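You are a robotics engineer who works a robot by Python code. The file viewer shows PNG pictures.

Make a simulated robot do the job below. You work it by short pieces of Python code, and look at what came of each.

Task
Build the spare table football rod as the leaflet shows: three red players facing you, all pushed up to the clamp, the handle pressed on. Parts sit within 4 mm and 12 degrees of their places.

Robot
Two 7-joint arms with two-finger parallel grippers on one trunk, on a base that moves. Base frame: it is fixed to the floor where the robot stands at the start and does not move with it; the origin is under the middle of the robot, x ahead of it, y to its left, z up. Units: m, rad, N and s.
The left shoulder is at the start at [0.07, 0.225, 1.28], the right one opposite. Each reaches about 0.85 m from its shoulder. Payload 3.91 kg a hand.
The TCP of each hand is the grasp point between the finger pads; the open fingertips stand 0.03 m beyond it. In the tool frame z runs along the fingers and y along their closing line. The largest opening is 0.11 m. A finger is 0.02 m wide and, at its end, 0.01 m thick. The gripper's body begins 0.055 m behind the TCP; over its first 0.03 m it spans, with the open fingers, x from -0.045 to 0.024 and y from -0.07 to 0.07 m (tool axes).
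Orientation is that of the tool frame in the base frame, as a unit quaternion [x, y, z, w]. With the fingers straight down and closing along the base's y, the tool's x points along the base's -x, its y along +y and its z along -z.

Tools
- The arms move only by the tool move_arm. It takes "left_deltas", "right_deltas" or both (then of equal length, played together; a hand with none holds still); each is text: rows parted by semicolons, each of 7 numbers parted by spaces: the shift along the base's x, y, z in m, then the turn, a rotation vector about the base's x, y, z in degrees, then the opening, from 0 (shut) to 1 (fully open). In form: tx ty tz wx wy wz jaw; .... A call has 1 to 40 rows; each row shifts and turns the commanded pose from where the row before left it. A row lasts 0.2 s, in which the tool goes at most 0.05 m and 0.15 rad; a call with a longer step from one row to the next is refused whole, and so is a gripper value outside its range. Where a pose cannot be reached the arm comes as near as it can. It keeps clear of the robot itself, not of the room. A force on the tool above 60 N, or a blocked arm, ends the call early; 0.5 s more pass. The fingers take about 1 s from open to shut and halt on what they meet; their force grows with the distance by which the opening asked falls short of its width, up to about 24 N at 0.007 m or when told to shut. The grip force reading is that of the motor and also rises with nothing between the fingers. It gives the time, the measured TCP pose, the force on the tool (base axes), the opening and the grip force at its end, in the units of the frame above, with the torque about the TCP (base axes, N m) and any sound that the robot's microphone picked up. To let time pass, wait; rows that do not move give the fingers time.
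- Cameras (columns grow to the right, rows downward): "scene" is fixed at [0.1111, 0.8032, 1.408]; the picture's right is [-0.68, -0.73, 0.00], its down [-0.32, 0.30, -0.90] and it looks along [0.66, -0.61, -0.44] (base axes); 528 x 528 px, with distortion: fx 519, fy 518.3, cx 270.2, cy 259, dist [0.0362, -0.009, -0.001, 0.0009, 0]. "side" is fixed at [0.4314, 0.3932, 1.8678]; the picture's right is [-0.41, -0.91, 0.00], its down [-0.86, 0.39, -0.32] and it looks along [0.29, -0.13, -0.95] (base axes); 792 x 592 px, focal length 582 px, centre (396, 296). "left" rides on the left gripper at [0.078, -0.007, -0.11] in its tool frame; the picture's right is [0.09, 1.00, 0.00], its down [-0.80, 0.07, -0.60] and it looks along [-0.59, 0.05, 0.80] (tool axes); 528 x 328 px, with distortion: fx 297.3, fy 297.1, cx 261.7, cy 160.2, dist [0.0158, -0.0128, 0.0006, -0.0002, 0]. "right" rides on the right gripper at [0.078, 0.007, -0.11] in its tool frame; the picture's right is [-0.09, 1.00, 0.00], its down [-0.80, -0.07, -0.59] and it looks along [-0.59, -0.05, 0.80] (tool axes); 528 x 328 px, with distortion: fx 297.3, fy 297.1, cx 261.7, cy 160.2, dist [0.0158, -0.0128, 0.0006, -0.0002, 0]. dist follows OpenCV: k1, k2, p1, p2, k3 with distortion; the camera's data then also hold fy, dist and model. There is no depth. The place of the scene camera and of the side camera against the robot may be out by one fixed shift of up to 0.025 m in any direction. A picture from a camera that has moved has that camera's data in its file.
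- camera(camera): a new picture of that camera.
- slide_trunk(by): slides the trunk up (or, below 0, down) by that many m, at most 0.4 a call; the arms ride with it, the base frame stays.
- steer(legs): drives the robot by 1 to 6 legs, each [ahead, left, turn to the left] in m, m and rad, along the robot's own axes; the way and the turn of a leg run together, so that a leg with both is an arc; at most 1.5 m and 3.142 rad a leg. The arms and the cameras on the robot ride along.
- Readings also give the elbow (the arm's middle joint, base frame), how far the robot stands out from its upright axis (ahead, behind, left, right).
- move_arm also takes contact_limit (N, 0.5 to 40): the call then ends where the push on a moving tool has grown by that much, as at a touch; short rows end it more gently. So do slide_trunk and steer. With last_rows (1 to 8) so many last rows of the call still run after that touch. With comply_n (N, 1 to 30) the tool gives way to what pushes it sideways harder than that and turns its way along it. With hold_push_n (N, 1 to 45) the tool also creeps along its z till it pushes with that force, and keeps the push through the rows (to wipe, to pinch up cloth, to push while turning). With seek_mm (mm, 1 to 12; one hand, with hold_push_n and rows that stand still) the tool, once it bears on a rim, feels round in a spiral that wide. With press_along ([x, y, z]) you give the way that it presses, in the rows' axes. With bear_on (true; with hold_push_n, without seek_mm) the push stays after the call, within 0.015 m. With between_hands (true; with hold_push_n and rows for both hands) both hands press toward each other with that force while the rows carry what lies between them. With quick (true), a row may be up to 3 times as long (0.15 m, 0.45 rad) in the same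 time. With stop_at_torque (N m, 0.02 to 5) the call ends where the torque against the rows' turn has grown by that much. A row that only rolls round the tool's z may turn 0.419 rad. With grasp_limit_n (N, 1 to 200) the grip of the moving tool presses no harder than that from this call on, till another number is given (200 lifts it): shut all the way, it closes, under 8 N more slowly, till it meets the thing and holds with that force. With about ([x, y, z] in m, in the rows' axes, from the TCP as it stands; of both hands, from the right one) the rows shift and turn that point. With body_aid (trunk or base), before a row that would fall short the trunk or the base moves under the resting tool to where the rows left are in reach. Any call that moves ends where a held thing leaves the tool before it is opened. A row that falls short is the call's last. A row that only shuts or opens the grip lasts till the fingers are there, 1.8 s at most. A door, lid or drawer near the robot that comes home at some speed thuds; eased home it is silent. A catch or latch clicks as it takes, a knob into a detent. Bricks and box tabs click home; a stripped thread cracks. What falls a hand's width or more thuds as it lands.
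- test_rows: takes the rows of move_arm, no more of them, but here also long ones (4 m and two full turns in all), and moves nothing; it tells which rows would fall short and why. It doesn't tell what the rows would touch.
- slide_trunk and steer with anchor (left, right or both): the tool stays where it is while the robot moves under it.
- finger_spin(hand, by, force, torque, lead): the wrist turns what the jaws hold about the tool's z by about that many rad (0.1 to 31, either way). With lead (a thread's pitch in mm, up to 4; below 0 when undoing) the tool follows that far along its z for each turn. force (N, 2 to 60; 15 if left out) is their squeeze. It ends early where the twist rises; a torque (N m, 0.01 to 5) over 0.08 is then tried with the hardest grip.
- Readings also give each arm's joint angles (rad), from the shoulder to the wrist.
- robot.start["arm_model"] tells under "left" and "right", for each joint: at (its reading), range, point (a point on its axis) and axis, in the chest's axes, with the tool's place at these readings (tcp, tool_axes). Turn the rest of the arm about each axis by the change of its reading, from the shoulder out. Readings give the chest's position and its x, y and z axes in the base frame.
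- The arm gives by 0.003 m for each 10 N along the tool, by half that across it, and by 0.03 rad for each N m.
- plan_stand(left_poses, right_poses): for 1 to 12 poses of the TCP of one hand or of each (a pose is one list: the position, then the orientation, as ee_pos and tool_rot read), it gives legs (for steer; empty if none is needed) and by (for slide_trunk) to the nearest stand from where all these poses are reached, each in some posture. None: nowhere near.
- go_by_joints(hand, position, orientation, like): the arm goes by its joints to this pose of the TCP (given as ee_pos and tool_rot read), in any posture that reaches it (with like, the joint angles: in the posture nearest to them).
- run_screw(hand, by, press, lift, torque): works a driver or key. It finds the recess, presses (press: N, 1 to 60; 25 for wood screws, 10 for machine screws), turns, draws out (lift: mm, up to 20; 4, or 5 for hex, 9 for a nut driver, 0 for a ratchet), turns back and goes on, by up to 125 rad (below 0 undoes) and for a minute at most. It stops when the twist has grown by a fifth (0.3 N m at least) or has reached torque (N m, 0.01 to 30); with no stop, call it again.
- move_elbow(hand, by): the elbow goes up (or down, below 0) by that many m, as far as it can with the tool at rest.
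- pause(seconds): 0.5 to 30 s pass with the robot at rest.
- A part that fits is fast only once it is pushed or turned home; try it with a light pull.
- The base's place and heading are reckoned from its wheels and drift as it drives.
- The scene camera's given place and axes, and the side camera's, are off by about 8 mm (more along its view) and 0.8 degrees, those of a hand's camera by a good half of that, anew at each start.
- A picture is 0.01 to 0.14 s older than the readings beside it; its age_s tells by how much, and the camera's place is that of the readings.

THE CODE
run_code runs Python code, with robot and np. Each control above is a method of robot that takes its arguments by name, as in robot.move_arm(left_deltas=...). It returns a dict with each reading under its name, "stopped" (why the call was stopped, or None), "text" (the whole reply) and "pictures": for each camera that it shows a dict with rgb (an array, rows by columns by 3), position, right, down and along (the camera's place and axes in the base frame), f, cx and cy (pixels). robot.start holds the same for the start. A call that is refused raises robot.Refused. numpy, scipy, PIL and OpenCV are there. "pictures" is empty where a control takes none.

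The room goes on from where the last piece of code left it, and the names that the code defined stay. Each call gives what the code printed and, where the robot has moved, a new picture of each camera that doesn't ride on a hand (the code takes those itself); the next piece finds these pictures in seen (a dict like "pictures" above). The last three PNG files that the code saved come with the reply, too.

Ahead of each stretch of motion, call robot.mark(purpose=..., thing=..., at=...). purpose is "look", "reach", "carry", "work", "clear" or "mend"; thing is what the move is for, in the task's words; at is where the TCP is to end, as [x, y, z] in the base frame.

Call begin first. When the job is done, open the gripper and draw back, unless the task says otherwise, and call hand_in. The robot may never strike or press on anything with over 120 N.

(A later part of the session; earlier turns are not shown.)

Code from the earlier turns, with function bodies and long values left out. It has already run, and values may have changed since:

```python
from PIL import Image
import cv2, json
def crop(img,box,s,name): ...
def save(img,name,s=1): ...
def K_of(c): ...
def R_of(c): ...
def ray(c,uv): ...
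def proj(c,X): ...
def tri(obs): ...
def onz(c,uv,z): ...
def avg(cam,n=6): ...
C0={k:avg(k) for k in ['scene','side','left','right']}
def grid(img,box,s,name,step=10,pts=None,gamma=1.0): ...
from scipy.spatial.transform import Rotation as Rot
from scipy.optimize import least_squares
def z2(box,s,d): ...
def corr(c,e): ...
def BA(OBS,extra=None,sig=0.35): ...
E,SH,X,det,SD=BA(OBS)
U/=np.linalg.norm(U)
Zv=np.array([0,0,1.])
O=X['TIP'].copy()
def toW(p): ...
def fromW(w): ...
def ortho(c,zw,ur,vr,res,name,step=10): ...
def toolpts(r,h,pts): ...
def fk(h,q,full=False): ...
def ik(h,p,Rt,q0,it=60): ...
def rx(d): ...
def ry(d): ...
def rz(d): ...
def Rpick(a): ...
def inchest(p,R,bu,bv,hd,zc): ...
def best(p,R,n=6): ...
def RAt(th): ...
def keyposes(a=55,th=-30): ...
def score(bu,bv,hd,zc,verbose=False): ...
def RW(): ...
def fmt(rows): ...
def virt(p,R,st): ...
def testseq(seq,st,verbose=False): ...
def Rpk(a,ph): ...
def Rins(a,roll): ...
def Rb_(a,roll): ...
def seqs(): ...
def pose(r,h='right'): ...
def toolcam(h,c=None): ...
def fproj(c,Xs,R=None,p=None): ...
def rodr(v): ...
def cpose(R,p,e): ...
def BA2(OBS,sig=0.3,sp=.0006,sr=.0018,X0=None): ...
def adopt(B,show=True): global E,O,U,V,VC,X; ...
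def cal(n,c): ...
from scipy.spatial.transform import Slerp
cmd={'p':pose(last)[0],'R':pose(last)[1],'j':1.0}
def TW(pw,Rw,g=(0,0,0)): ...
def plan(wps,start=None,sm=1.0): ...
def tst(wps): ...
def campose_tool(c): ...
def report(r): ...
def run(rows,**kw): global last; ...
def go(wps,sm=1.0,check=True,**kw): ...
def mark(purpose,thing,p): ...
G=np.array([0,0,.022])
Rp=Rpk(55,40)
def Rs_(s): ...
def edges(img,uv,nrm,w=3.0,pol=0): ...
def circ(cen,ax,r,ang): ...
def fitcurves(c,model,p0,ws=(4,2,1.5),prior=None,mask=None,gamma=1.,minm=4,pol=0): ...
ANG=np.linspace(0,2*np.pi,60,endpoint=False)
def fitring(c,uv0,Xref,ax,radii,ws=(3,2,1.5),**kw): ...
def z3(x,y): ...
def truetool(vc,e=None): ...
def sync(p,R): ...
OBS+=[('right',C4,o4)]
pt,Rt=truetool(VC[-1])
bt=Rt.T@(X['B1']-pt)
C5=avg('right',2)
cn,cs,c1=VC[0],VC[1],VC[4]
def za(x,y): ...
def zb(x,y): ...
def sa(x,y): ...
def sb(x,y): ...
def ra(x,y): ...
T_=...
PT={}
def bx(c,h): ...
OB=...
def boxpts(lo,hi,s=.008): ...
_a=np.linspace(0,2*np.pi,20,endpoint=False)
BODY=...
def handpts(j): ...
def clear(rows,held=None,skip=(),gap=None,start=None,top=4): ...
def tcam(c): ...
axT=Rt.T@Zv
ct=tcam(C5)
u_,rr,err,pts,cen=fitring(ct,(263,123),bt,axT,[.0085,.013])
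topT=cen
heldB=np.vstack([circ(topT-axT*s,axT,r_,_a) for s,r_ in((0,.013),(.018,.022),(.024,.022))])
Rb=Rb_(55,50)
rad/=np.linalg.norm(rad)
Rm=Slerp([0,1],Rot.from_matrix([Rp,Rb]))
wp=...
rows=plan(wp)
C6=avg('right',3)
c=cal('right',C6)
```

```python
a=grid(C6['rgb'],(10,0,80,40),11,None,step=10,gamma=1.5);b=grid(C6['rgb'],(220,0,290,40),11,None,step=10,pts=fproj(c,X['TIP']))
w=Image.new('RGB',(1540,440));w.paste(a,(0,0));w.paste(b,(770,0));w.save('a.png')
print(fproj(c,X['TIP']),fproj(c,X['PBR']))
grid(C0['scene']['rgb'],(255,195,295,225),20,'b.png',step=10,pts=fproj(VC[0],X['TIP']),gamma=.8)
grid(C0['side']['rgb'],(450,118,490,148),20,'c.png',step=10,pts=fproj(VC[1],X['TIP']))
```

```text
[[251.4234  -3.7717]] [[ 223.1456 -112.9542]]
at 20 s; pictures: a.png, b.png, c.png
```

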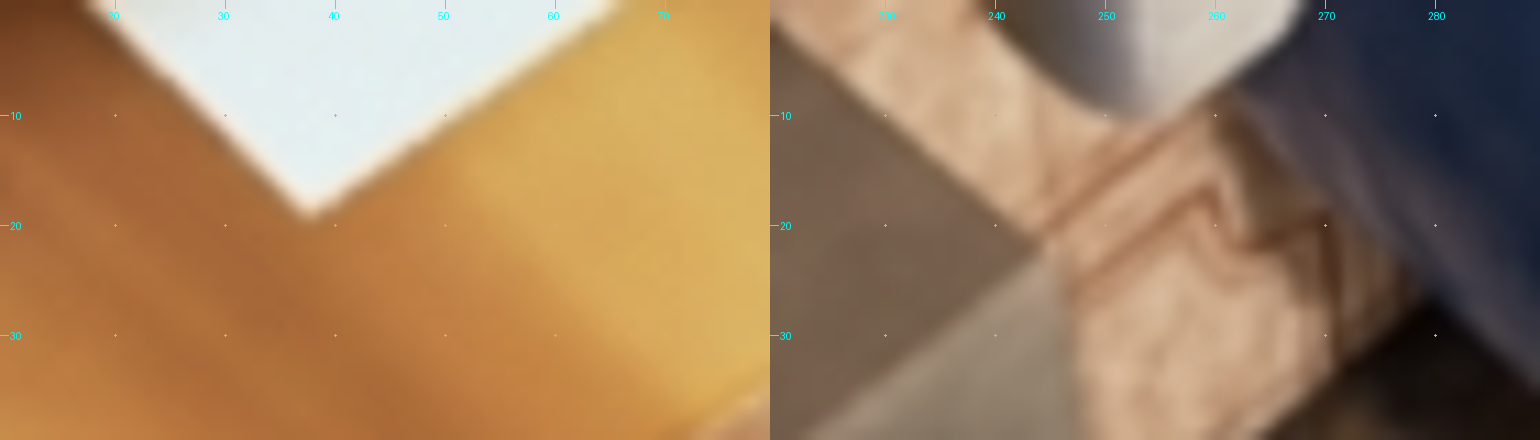

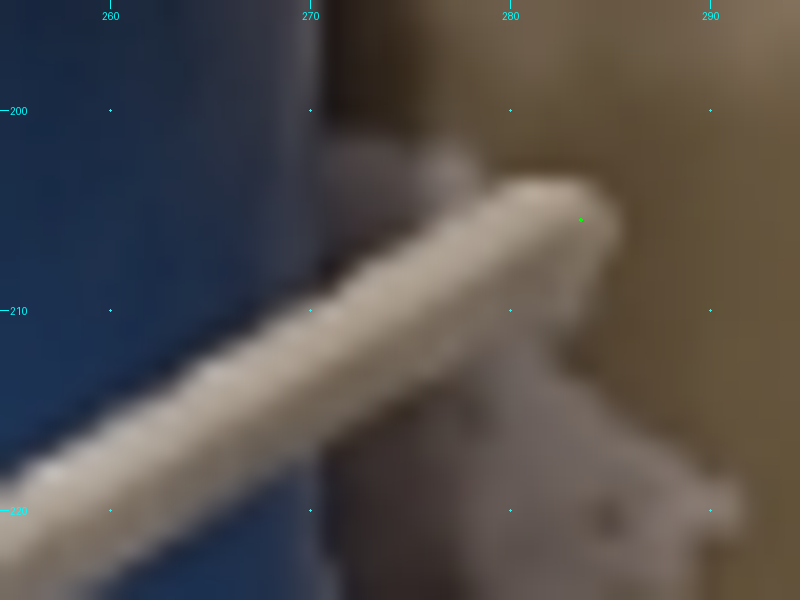

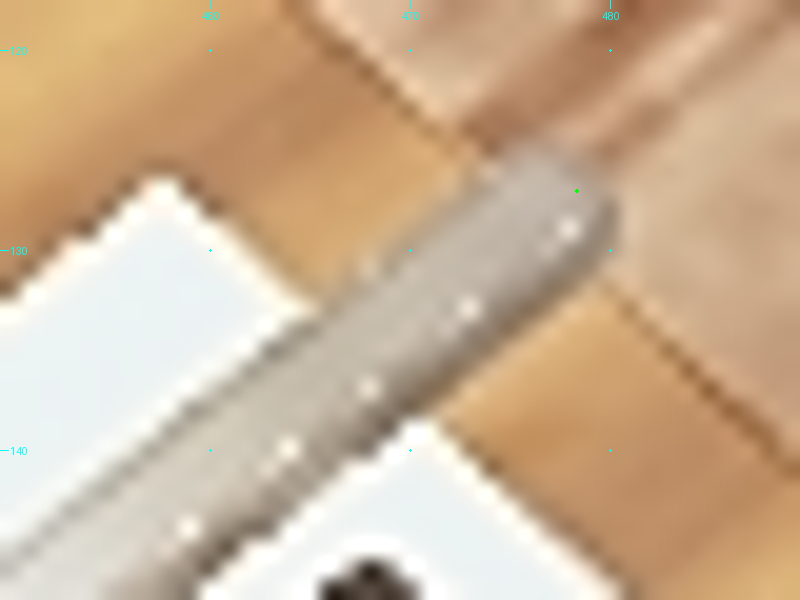

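```python
OBS+=[('right',C6,{'PFR':(37.5,19.4)})]
B=BA2(OBS,X0=X,sp=.0008,sr=.0018);adopt(B);print(B['det'][-3])
pt,Rt=truetool(VC[-1]);print('true-cmd',RW().T@(pt-cmd['p'])*1000,np.degrees(RW().T@Rot.from_matrix(Rt@cmd['R'].T).as_rotvec()))
print(fproj(VC[-1],X['TIP']))
sync(pt,Rt)
rows=plan([(*TW((.018,0,0),Rb,topT),0,.35)],sm=.7);clear(rows,heldB,gap=.025)
r=run(rows)
C7=avg('right',3)
c=cal('right',C7)
grid(C7['rgb'],(200,0,330,190),7,'b.png',step=10,gamma=.9,pts=fproj(c,np.array([fromW([-s,0,0]) for s in np.arange(0,.06,.005)])))
grid(C7['rgb'],(0,0,528,230),3,'a.png',step=20,pts=fproj(c,np.array(list(X.values()))),gamma=.8)
```

```text
E [ 0.0006  0.0009  0.0089 -0.0092 -0.01   -0.0045] [0.0004 0.0006 0.0009 0.0021 0.0019 0.0015] drv [ 0.0004  0.0004 -0.0025] fing [-0.0004  0.0007 -0.0005] cost 54.04339558581802
O [0.9285 0.0144 0.9833] [0.0014 0.0014 0.0017] U [ 0.289  -0.9573  0.    ] B1 [0.5688 0.3729 0.8914] [0.0006 0.0006 0.0013]
[[-0.2  0.2  0.3 -0.5  0.4 -0.1]
 [ 0.1  0.2 -0.9 -0.4  1.   0.8]
 [-0.1  0.4  0.3 -0.5 -0.8 -1.2]
 [ 0.7 -0.  -0.4  0.1  0.   1.7]
 [-0.8 -0.6 -0.3  0.1  0.8 -1.1]
 [ 0.4  0.6  0.9 -0.7 -2.3 -0.2]
 [-0.2 -0.  -0.2  0.1 -0.3 -0.1]]
('right', {'PFR': [-0.0, -0.0]})
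true-cmd [-1.6434  0.5964 -0.3386] [0.0594 0.3958 0.1815]
[[254.7805   0.5122]]
clear: [(('rod', 'fing'), np.float64(7.8), 3), (('rod', 'held'), np.float64(18.2), 3), (('rod', 'body'), np.float64(34.4), 3), (('S1', 'body'), np.float64(100.2), 3)] rows 4
t 21.7 stop None err [0.8 1.8 2. ] [0.09 0.26 0.  ] W [11.1 -9.2 14.4] F [-0.2  0.7  0.3] T [-0.   -0.01 -0.01] gap 0.0246 24.1 q [ 1.95  1.09 -2.38  1.66 -1.33 -0.73 -1.85]
    ["right joints allow a turn about the tool's z of: [4.887, -1.222]"]
at 22 s; pictures: scene, side, b.png, a.png
```

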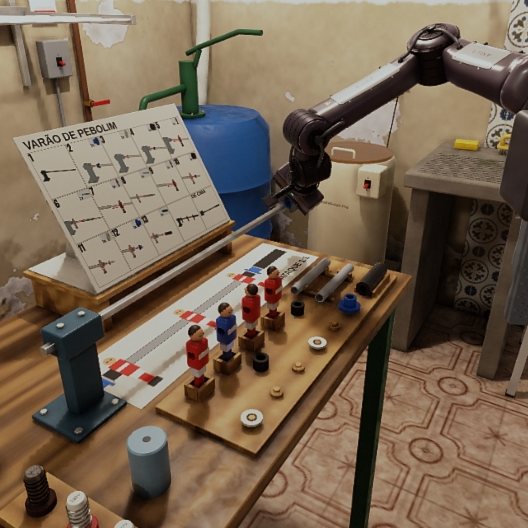

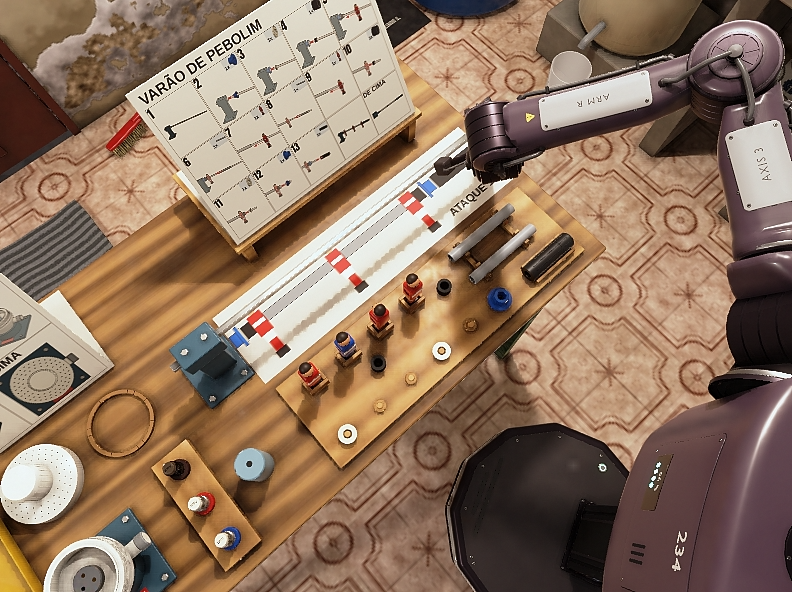

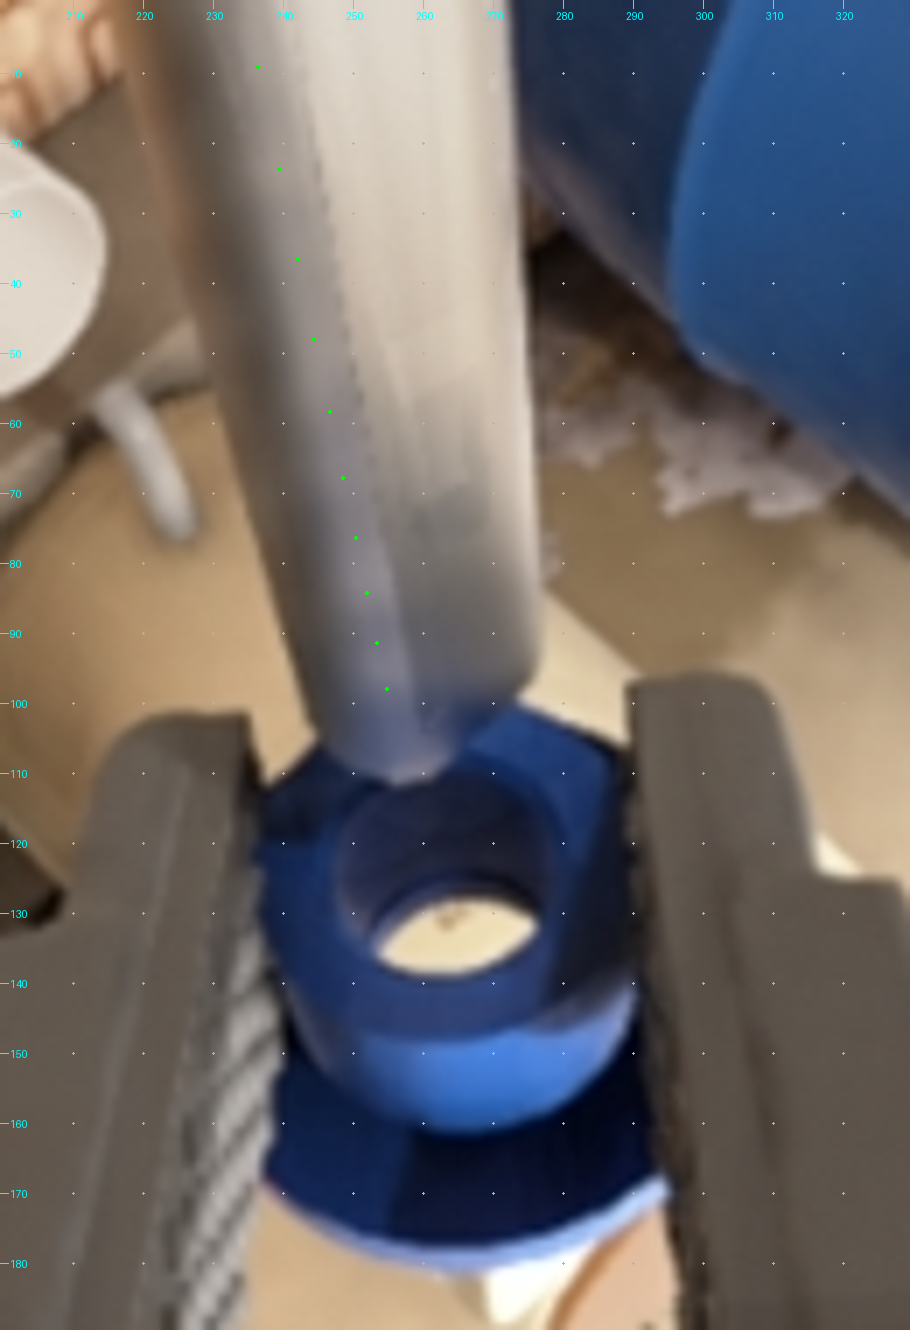

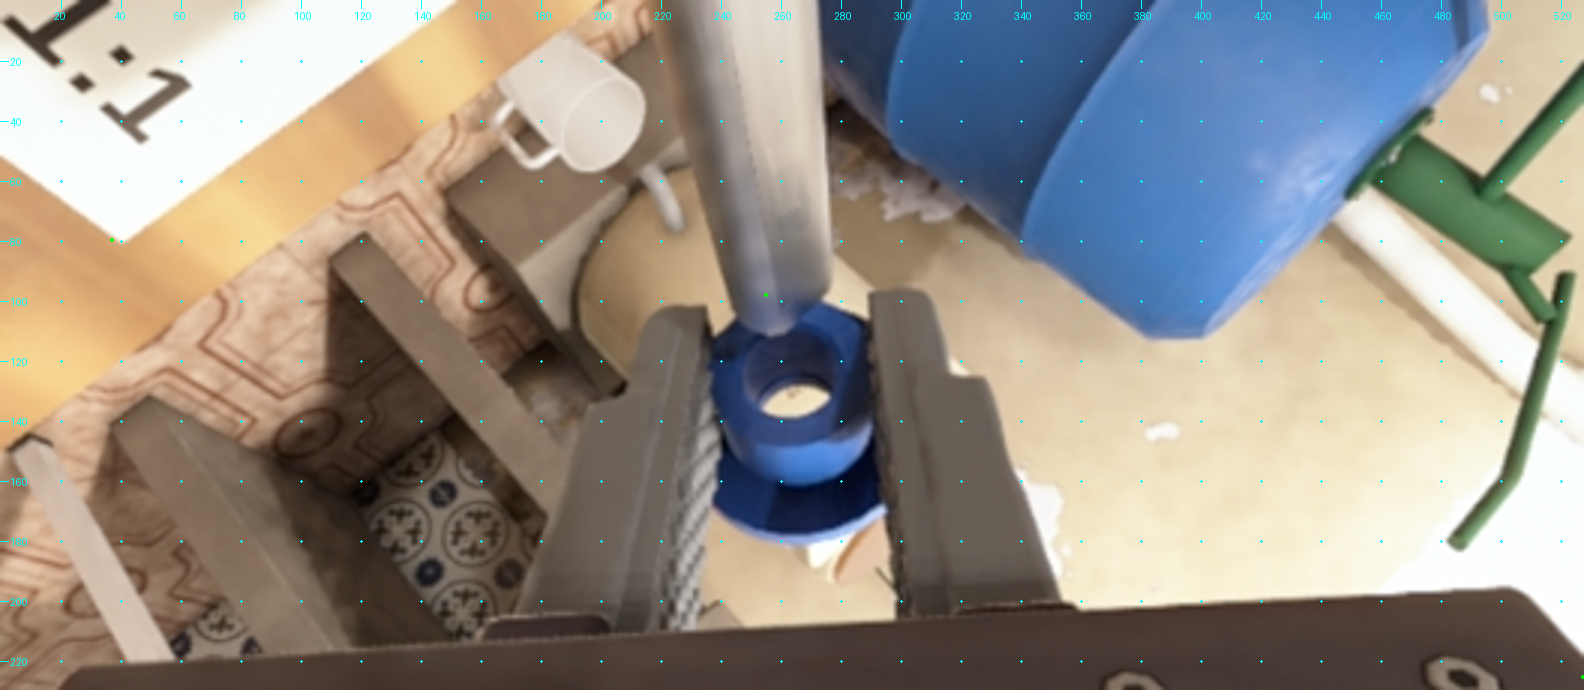

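```python
def silh(c,p0,d,r,ss):
    """silhouette points of a cylinder through p0, direction d"""
    d=d/np.linalg.norm(d);w=np.array(c['position'])-p0;w=w-(w@d)*d;D=np.linalg.norm(w);w/=D;s=np.cross(d,w);ca=r/D;sa_=np.sqrt(1-ca*ca)
    return np.vstack([p0+ss[:,None]*d+r*(ca*w+sg*sa_*s) for sg in(1,-1)])
def fitrod(c,p0,d0,r,ss,ws=(6,3,2,1.5),free_r=False,mask=None,sdir=.01,spos=.01,**kw):
    e=circ([0,0,0],d0,1,np.array([0,np.pi/2]))
    def model(p):
        P0=p0+p[:2]@e;d=d0+p[2:4]@e;rr=r+(p[4] if free_r else 0)
        return silh(c,P0,d,rr,ss),silh(c,P0,d,rr,ss+.0005)
    p,err,uv,tg=fitcurves(c,model,np.zeros(5),ws,prior=lambda q:np.r_[q[:2]/spos,q[2:4]/sdir,q[4]/.01]*.3,mask=mask,**kw)
    d=d0+p[2:4]@e;return p0+p[:2]@e,d/np.linalg.norm(d),r+p[4],err,uv,tg
for i,ss in((0,-np.linspace(.05,.55,120)),(1,-np.linspace(.02,.55,120))):
    P0,d,rr,err,uv,tg=fitrod(VC[i],O,U,.007,ss,ws=(2,1.5,1.),free_r=True,spos=.001)
    print(i,toW(P0)*1000,RW().T@d,rr,err)
ct=tcam(C7)
pt,Rt=truetool(cal('right',C7))
P0,d,rr,err,uv,tg=fitrod(ct,Rt.T@(O-pt),Rt.T@U,.007,-np.linspace(.008,.05,40),ws=(7,3,2,1.5),sdir=.05)
print(P0,d,err,'part',topT,axT)
def offs(P0,d,cen):
    v=(P0+d*((cen-P0)@d))-cen;return v,(cen-P0)@d
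v,s=offs(P0,d,topT);print('shift needed (tool mm)',v*1000,'W',RW().T@Rt@v*1000,'standoff',s,'angle',np.degrees(np.cross(-axT,d)))
grid(C7['rgb'],(200,0,330,150),8,'a.png',step=10,gamma=.9,pts=tg)
```

```text
0 [-0.      0.4038  0.6265] [ 1.     -0.0018  0.0036] 0.007053249071299491 0.06121492688038741
1 [ 0.     -1.2307 -0.2119] [ 1.      0.0003 -0.0008] 0.005736378079585387 0.10976631703929154
[ 0.0129  0.0004 -0.0039] [-0.8778 -0.0026  0.4791] 0.260091885501203 part [0.0032 0.0005 0.018 ] [ 0.8191  0.0039 -0.5737]
shift needed (tool mm) [ -7.0199  -0.0961 -12.8622] W [-1.5804 -9.4109 11.1204] standoff 0.01897384619957003 angle [-0.0233 -6.37   -0.0767]
at 22 s; pictures: a.png
```

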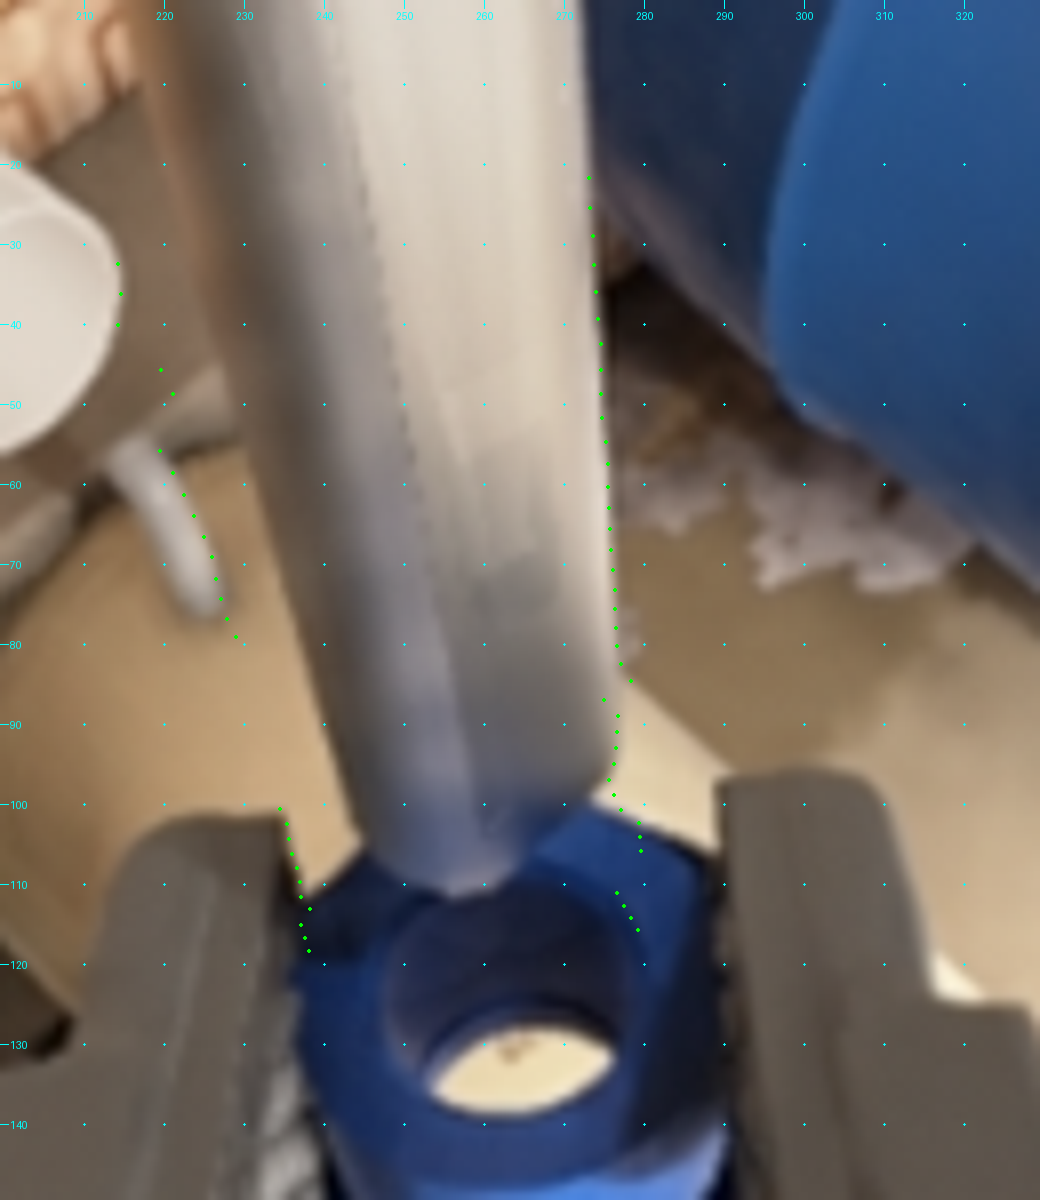

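```python
def undist(c,uv):
    K,d=K_of(c);return cv2.undistortPoints(np.array(uv,float).reshape(-1,1,2),K,d)[:,0]
def lineplane(c,a,b,ws=(2,1.2),n=50,gamma=1.):
    """plane (unit normal, in c's parent frame) through the camera and the image edge near a-b"""
    a=np.array(a,float);b=np.array(b,float);img=255*(c['rgb']/255.)**gamma
    for w in ws:
        t=(b-a)/np.linalg.norm(b-a);nr=np.array([t[1],-t[0]]);s=np.linspace(0,1,n);uv=a+s[:,None]*(b-a)
        d,m=edges(img,uv,np.tile(nr,(n,1)),w)
        f=least_squares(lambda q:q[0]*(1-s)+q[1]*s-d,[0,0],loss='cauchy',f_scale=.25);tg=uv+d[:,None]*nr
        a=a+f.x[0]*nr;b=b+f.x[1]*nr
    xy=undist(c,[a,b]);N=np.cross(np.r_[xy[0],1],np.r_[xy[1],1]);N=R_of(c).T@N
    return N/np.linalg.norm(N),np.median(np.abs(f.fun)),tg,(a,b)
def cyl_from(c,N1,N2,r,near,d_known=None):
    C=np.array(c['position'])
    if N1@N2>0: N2=-N2
    d=np.cross(N1,N2);d/=np.linalg.norm(d)
    m=(N1+N2);m/=np.linalg.norm(m)
    if m@(near-C)<0: m=-m;N1=-N1;N2=-N2
    D=r/(N1@m);return C+m*D,d,D
N1,e1,t1,l1=lineplane(ct,(229.7,50),(242.5,98));N2,e2,t2,l2=lineplane(ct,(272,2),(276.5,82));print(e1,e2,l1,l2)
for rr in(.0063,.0065,.007):
    P0,d,D=cyl_from(ct,N1,N2,rr,topT)
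    if d@axT>0:d=-d
    v,s=offs(P0,d,topT);print(rr,D,'shift tool',v*1000,'W',RW().T@Rt@v*1000,'angle',np.degrees(np.cross(-axT,d)))
v,s=offs(Rt.T@(O-pt),Rt.T@U,topT);print('by readings',v*1000,s,np.degrees(np.cross(-axT,Rt.T@U)))
# bore size: near (rim) and far edges
grid(C7['rgb'],(235,85,295,150),18,'a.png',step=5,gamma=.6,pts=np.vstack([t1,t2,fproj(ct,circ(topT,axT,.0078,ANG)),fproj(ct,circ(topT,axT,.013,ANG)),fproj(ct,circ(topT-.023*axT,axT,.007,ANG))]))
grid(C0['scene']['rgb'],(33,335,63,362),30,'b.png',step=5,gamma=.7)
```

```text
0.05180553358493925 0.07068947482327478 (array([228.5195,  50.3151]), array([242.1314,  98.0982])) (array([272.0584,   1.9967]), array([276.7484,  81.986 ]))
0.0063 0.05498305583793942 shift tool [-2.7775  0.8003 -3.9332] W [ 0.0371 -2.4733  4.208 ] angle [-0.1338  0.2211 -0.1896]
0.0065 0.05672854967406448 shift tool [-1.7763  0.6158 -2.5154] W [ 0.024  -1.5019  2.7578] angle [-0.1338  0.2211 -0.1896]
0.007 0.06109228426437714 shift tool [0.7268 0.1545 1.0291] W [-0.0087  0.9264 -0.8677] angle [-0.1338  0.2211 -0.1896]
by readings [ 0.7349 -1.9607  1.0671] 0.020443383839699784 [-0.2264 -0.1935 -0.3246]
at 22 s; pictures: a.png, b.png
```

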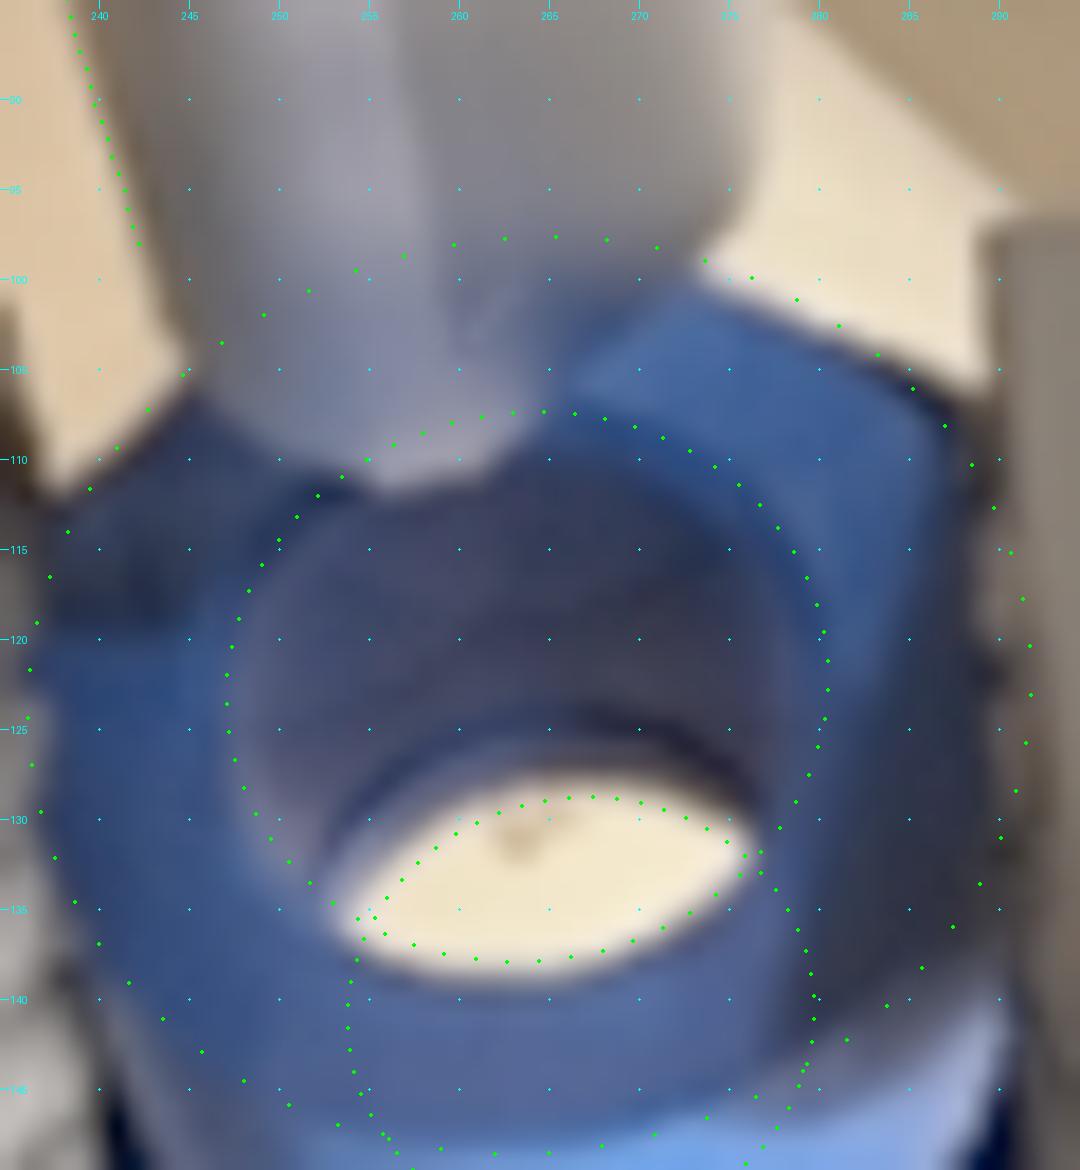

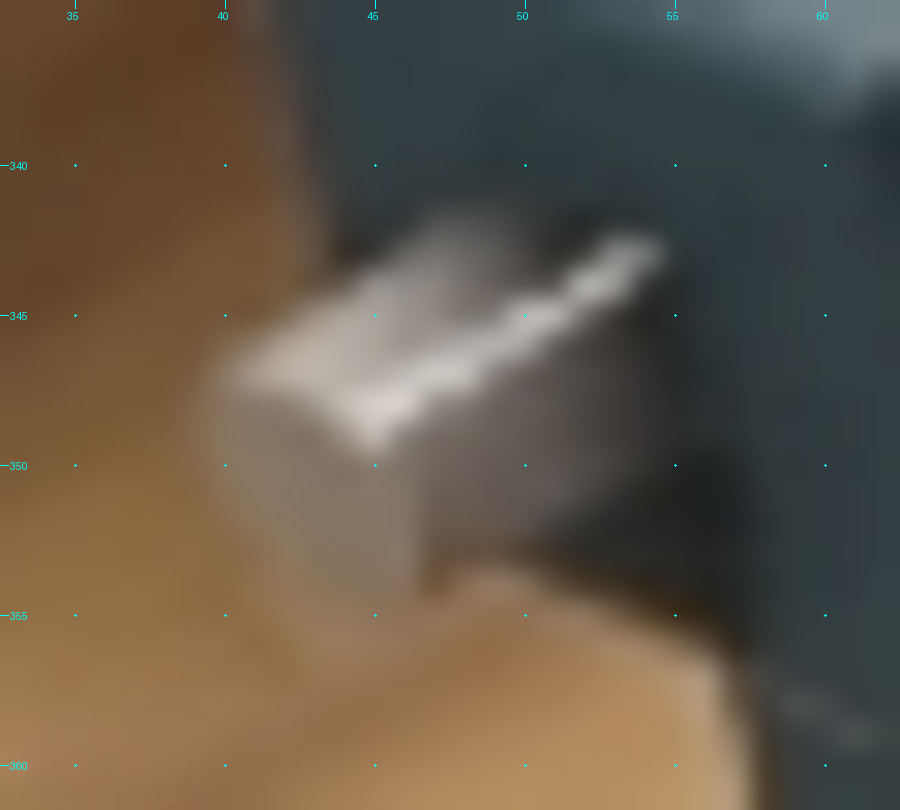

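```python
def line_rows(d,n,j=None,first=None):
    rows=[np.r_[np.array(d)/n,0,0,0,cmd['j'] if j is None else j] for i in range(n)]
    if first is not None: rows[0][:3]+=first
    return rows
sh=Rt@np.array([.0006,.0005,.0009])
print(tst([(cmd['p']-U*.105,cmd['R']),(cmd['p']-U*.105-cmd['R'][:,2]*.04,cmd['R']),TW((-.51,-.24,-.09),Rpk(45,35),G+[0,0,.05])]))
r=run(line_rows(-U*.040,8,first=sh),contact_limit=5)
C8=avg('right',2)
grid(C8['rgb'],(200,0,330,200),6,'a.png',step=10,gamma=.8)
```

```text
every row is in reach
t 23.7 stop None err [1.1 1.3 2.3] [-0.19  0.38 -0.15] W [-28.5  -8.6  14.2] F [-0.6 -0.3  0. ] T [-0.02 -0.02 -0.01] gap 0.0246 24.1 q [ 1.87  0.98 -2.28  1.64 -1.44 -0.7  -1.74]
    ["right joints allow a turn about the tool's z of: [4.712, -1.222]"]
at 24 s; pictures: scene, side, a.png
```

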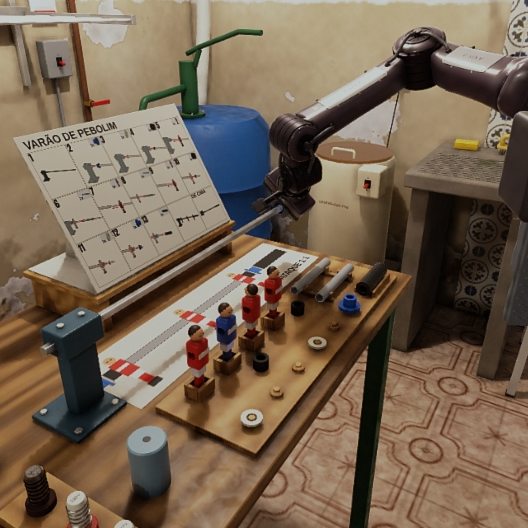

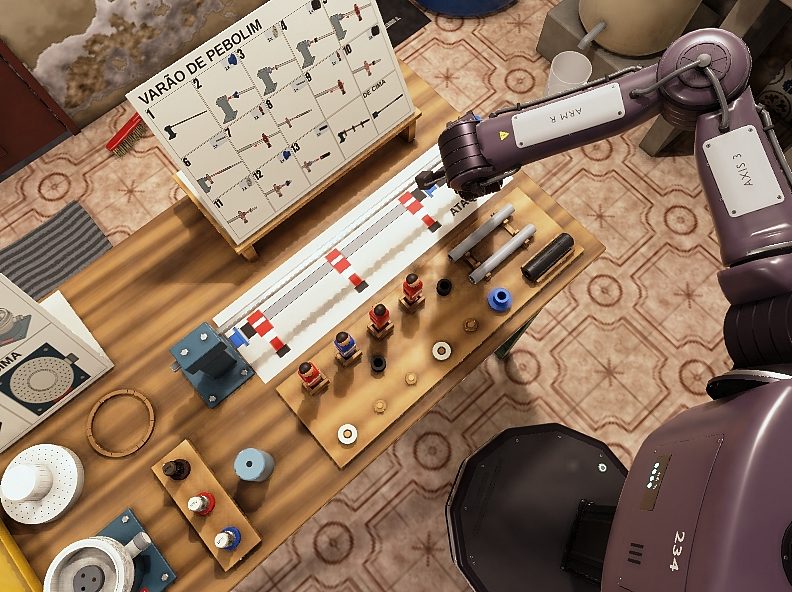

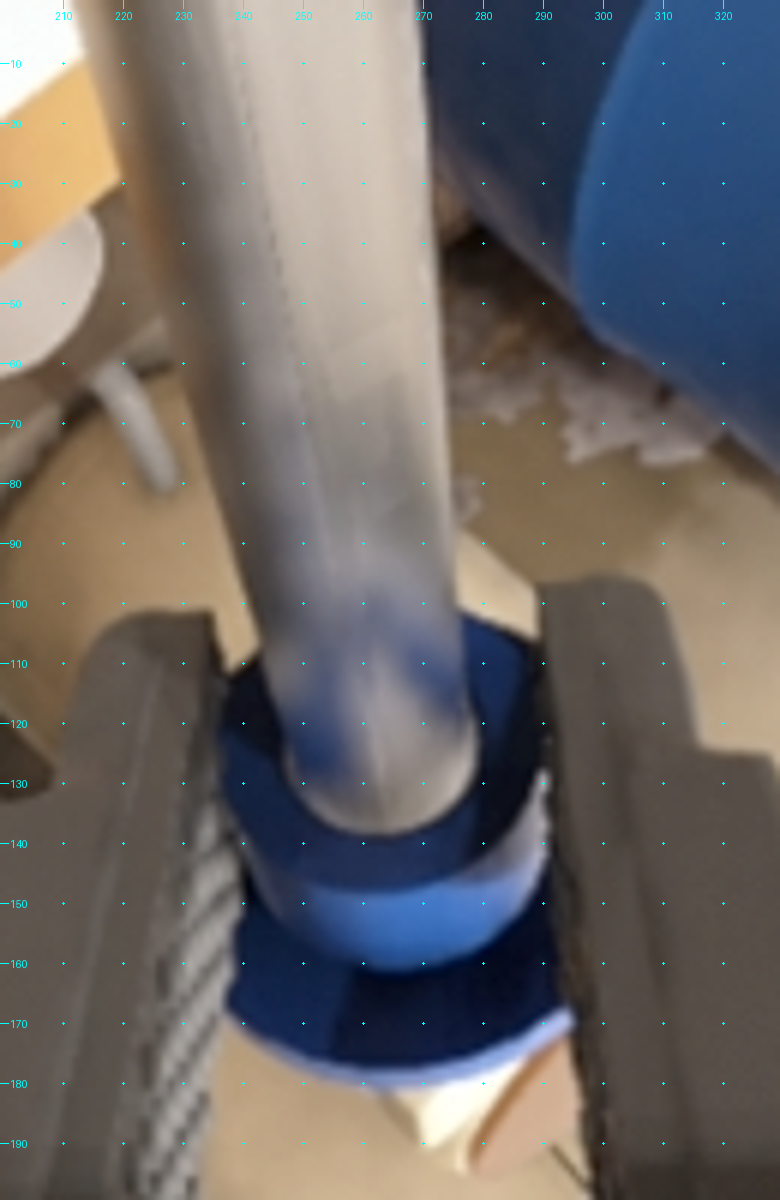

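```python
ct=tcam(C8)
N1,e1,t1,l1=lineplane(ct,(229,60),(243,108));N2,e2,t2,l2=lineplane(ct,(269,2),(275,95));print(e1,e2,l1,l2)
P0,d,D=cyl_from(ct,N1,N2,.007,topT)
if d@axT>0:d=-d
v,s=offs(P0,d,topT);print(D,'rod-part tool',v*1000,'angle',np.degrees(np.cross(-axT,d)))
r=go([(cmd['p']-U*.065,cmd['R'],0,.4)],sm=.7,contact_limit=8)
C9=avg('right',2);ct=tcam(C9)
N1,e1,t1,l1=lineplane(ct,(229,60),(243,108));N2,e2,t2,l2=lineplane(ct,(269,2),(275,95));print(e1,e2,l1,l2)
P0,d,D=cyl_from(ct,N1,N2,.007,topT)
if d@axT>0:d=-d
v,s=offs(P0,d,topT);print(D,'rod-part tool',v*1000,'angle',np.degrees(np.cross(-axT,d)))
grid(C9['rgb'],(0,0,528,230),2,'a.png',step=20,pts=fproj(cal('right',C9),np.array(list(X.values()))),gamma=.8)
Gw=np.array([-.0038,0,.0236]);Rw=Rpk(45,35);w1=toW(X['W1'])
wp=[(cmd['p']-cmd['R'][:,2]*.04,cmd['R'],.45,.6),(*TW((-.25,-.235,.03),Slerp([0,1],Rot.from_matrix([Rb,Rw]))(.65).as_matrix(),G),.48,1),(*TW(w1+[0,0,.01],Rw,Gw+[0,0,.04]),.48,1)]
rows=plan(wp,start=dict(cmd,j=.4));clear(rows,top=6);print(robot.test_rows(right_deltas=fmt(rows))['text'])
```

```text
0.05215948512297814 0.06684664350824313 (array([228.869 ,  60.0382]), array([243.0427, 107.9876])) (array([269.2725,   1.9824]), array([275.5718,  94.9631]))
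0.06088787418774753 rod-part tool [ 0.7328 -0.6435  1.0313] angle [-0.084   0.3475 -0.1175]
t 27.4 stop None err [2.5 1.1 2.1] [ 0.1   0.11 -0.13] W [-92.2  -8.8  14. ] F [-1.2 -0.7 -1.2] T [-0.01  0.07 -0.02] gap 0.0246 24.2 q [ 1.87  0.73 -2.35  1.57 -1.47 -0.55 -1.56]
    ["right joints allow a turn about the tool's z of: [4.538, -1.396]"]
0.059528273487553296 0.08954614969789623 (array([227.9798,  60.2976]), array([242.1335, 108.2527])) (array([268.8722,   2.0083]), array([275.1122,  94.9927]))
0.06070191402109532 rod-part tool [ 0.1515 -0.8638  0.2117] angle [-0.0238 -0.0244 -0.0342]
clear: [(('rod', 'fing'), np.float64(12.4), 0), (('g0', 'fing'), np.float64(33.8), 16), (('rod', 'body'), np.float64(35.2), 0), (('W1', 'fing'), np.float64(35.9), 16), (('tray', 'fing'), np.float64(41.9), 16), (('P4', 'fing'), np.float64(49.7), 7)] rows 17
every row is in reach
at 27 s; pictures: scene, side, a.png
```

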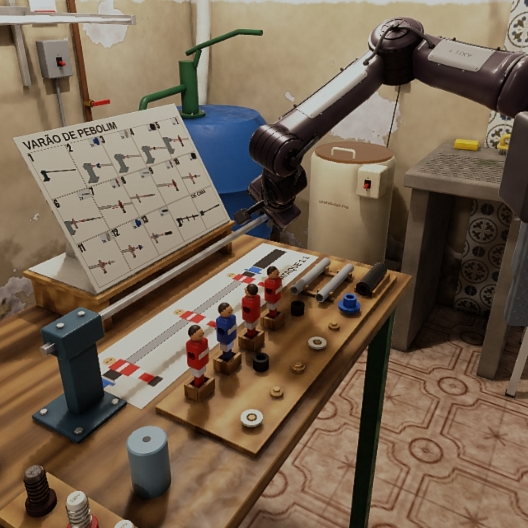

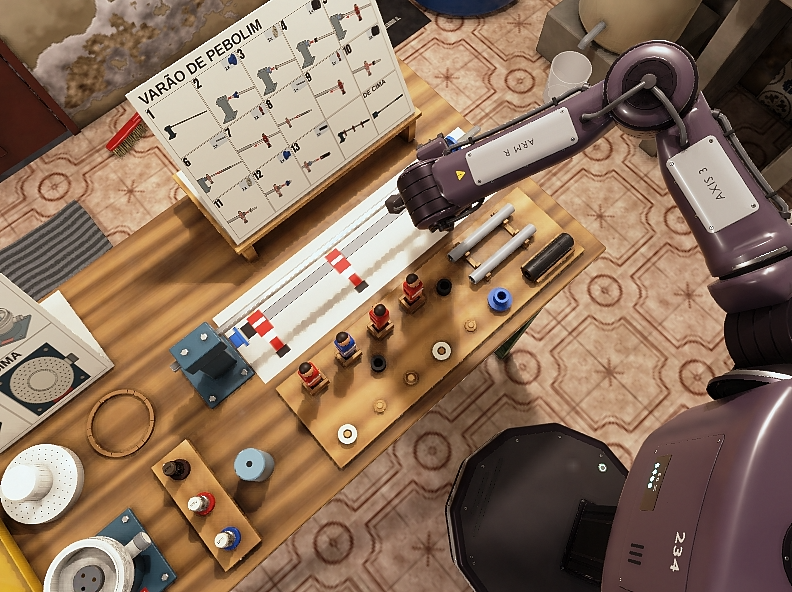

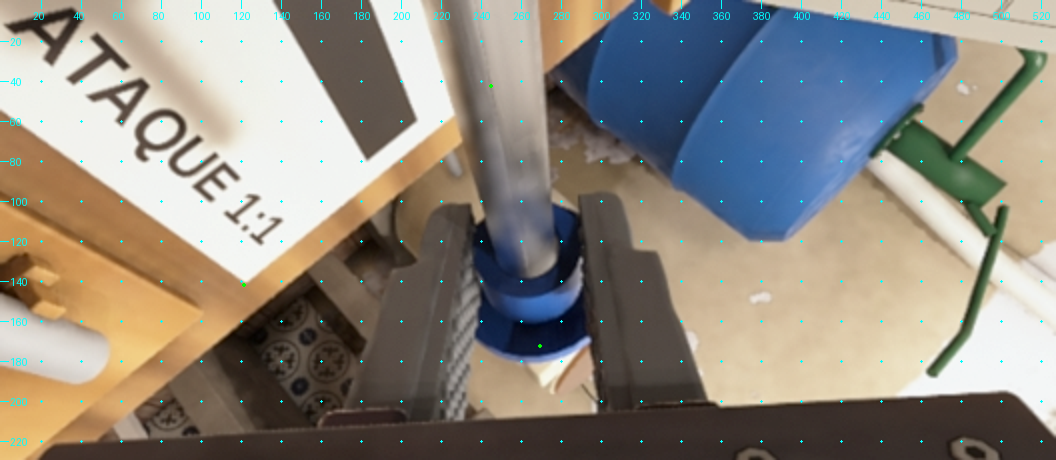

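```python
mark('clear','first bearing',wp[0][0])
r=run([np.r_[0,0,0,0,0,0,.36]])
mark('reach','first washer',TW(w1+[0,0,-.002],Rw,Gw)[0])
r=run(plan(wp))
OB['b1']=bx((-74,0,0),(13,22,22))
C10=avg('right',2)
def ringobs(C,keys,ws=(7,4,2,1.5)):
    c=cal('right',C);o={};allp=[]
    RAD={'W':[.0162],'K':[.008,.0135],'B':[.0078,.013]}
    for k in keys:
        uv=fproj(c,X[k])[0]
        u_,rr,err,pts,cen=fitring(c,uv,X[k],Zv,RAD[k[0]],ws=ws,prior=lambda q:(q[2:]-np.array(RAD[k[0]]))/.0002);o[k]=u_;print(k,(np.array(u_)-uv).round(1),rr,round(err,2));allp+=list(pts)
    return o,allp
o,allp=ringobs(C10,['W1'])
grid(C10['rgb'],(0,0,528,230),3,'a.png',step=20,pts=list(fproj(cal('right',C10),np.array(list(X.values()))))+allp,gamma=.8)
a=grid(C7['rgb'],(20,60,60,100),12,None,step=5,gamma=1.5);b=grid(C9['rgb'],(100,120,140,160),12,None,step=5,gamma=1.5)
w=Image.new('RGB',(960,480));w.paste(a,(0,0));w.paste(b,(480,0));w.save('b.png')
```

```text
t 28.2 stop None err [2.4 1.4 2.5] [ 0.1  -0.02  0.01] W [-92.2  -8.5  14.4] F [1.2 0.2 0. ] T [ 0.01 -0.01  0.04] gap 0.0395 0.0 q [ 1.87  0.73 -2.35  1.57 -1.47 -0.55 -1.57]
    ["right joints allow a turn about the tool's z of: [4.538, -1.396]"]
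t 32.3 stop None err [ 2.9 -0.9  3.1] [-0.28 -0.04 -0.06] W [-491.7 -275.9  -51.4] F [ 0.2 -0.1 -0.8] T [0.02 0.03 0.01] gap 0.0525 0.0 q [ 1.69  0.08 -2.16  1.89 -1.   -0.84  0.03]
    ["right joints allow a turn about the tool's z of: [6.283, -1.745]"]
W1 [-2.2  1.3] [0.0161] 0.07
at 32 s; pictures: scene, side, a.png, b.png
```

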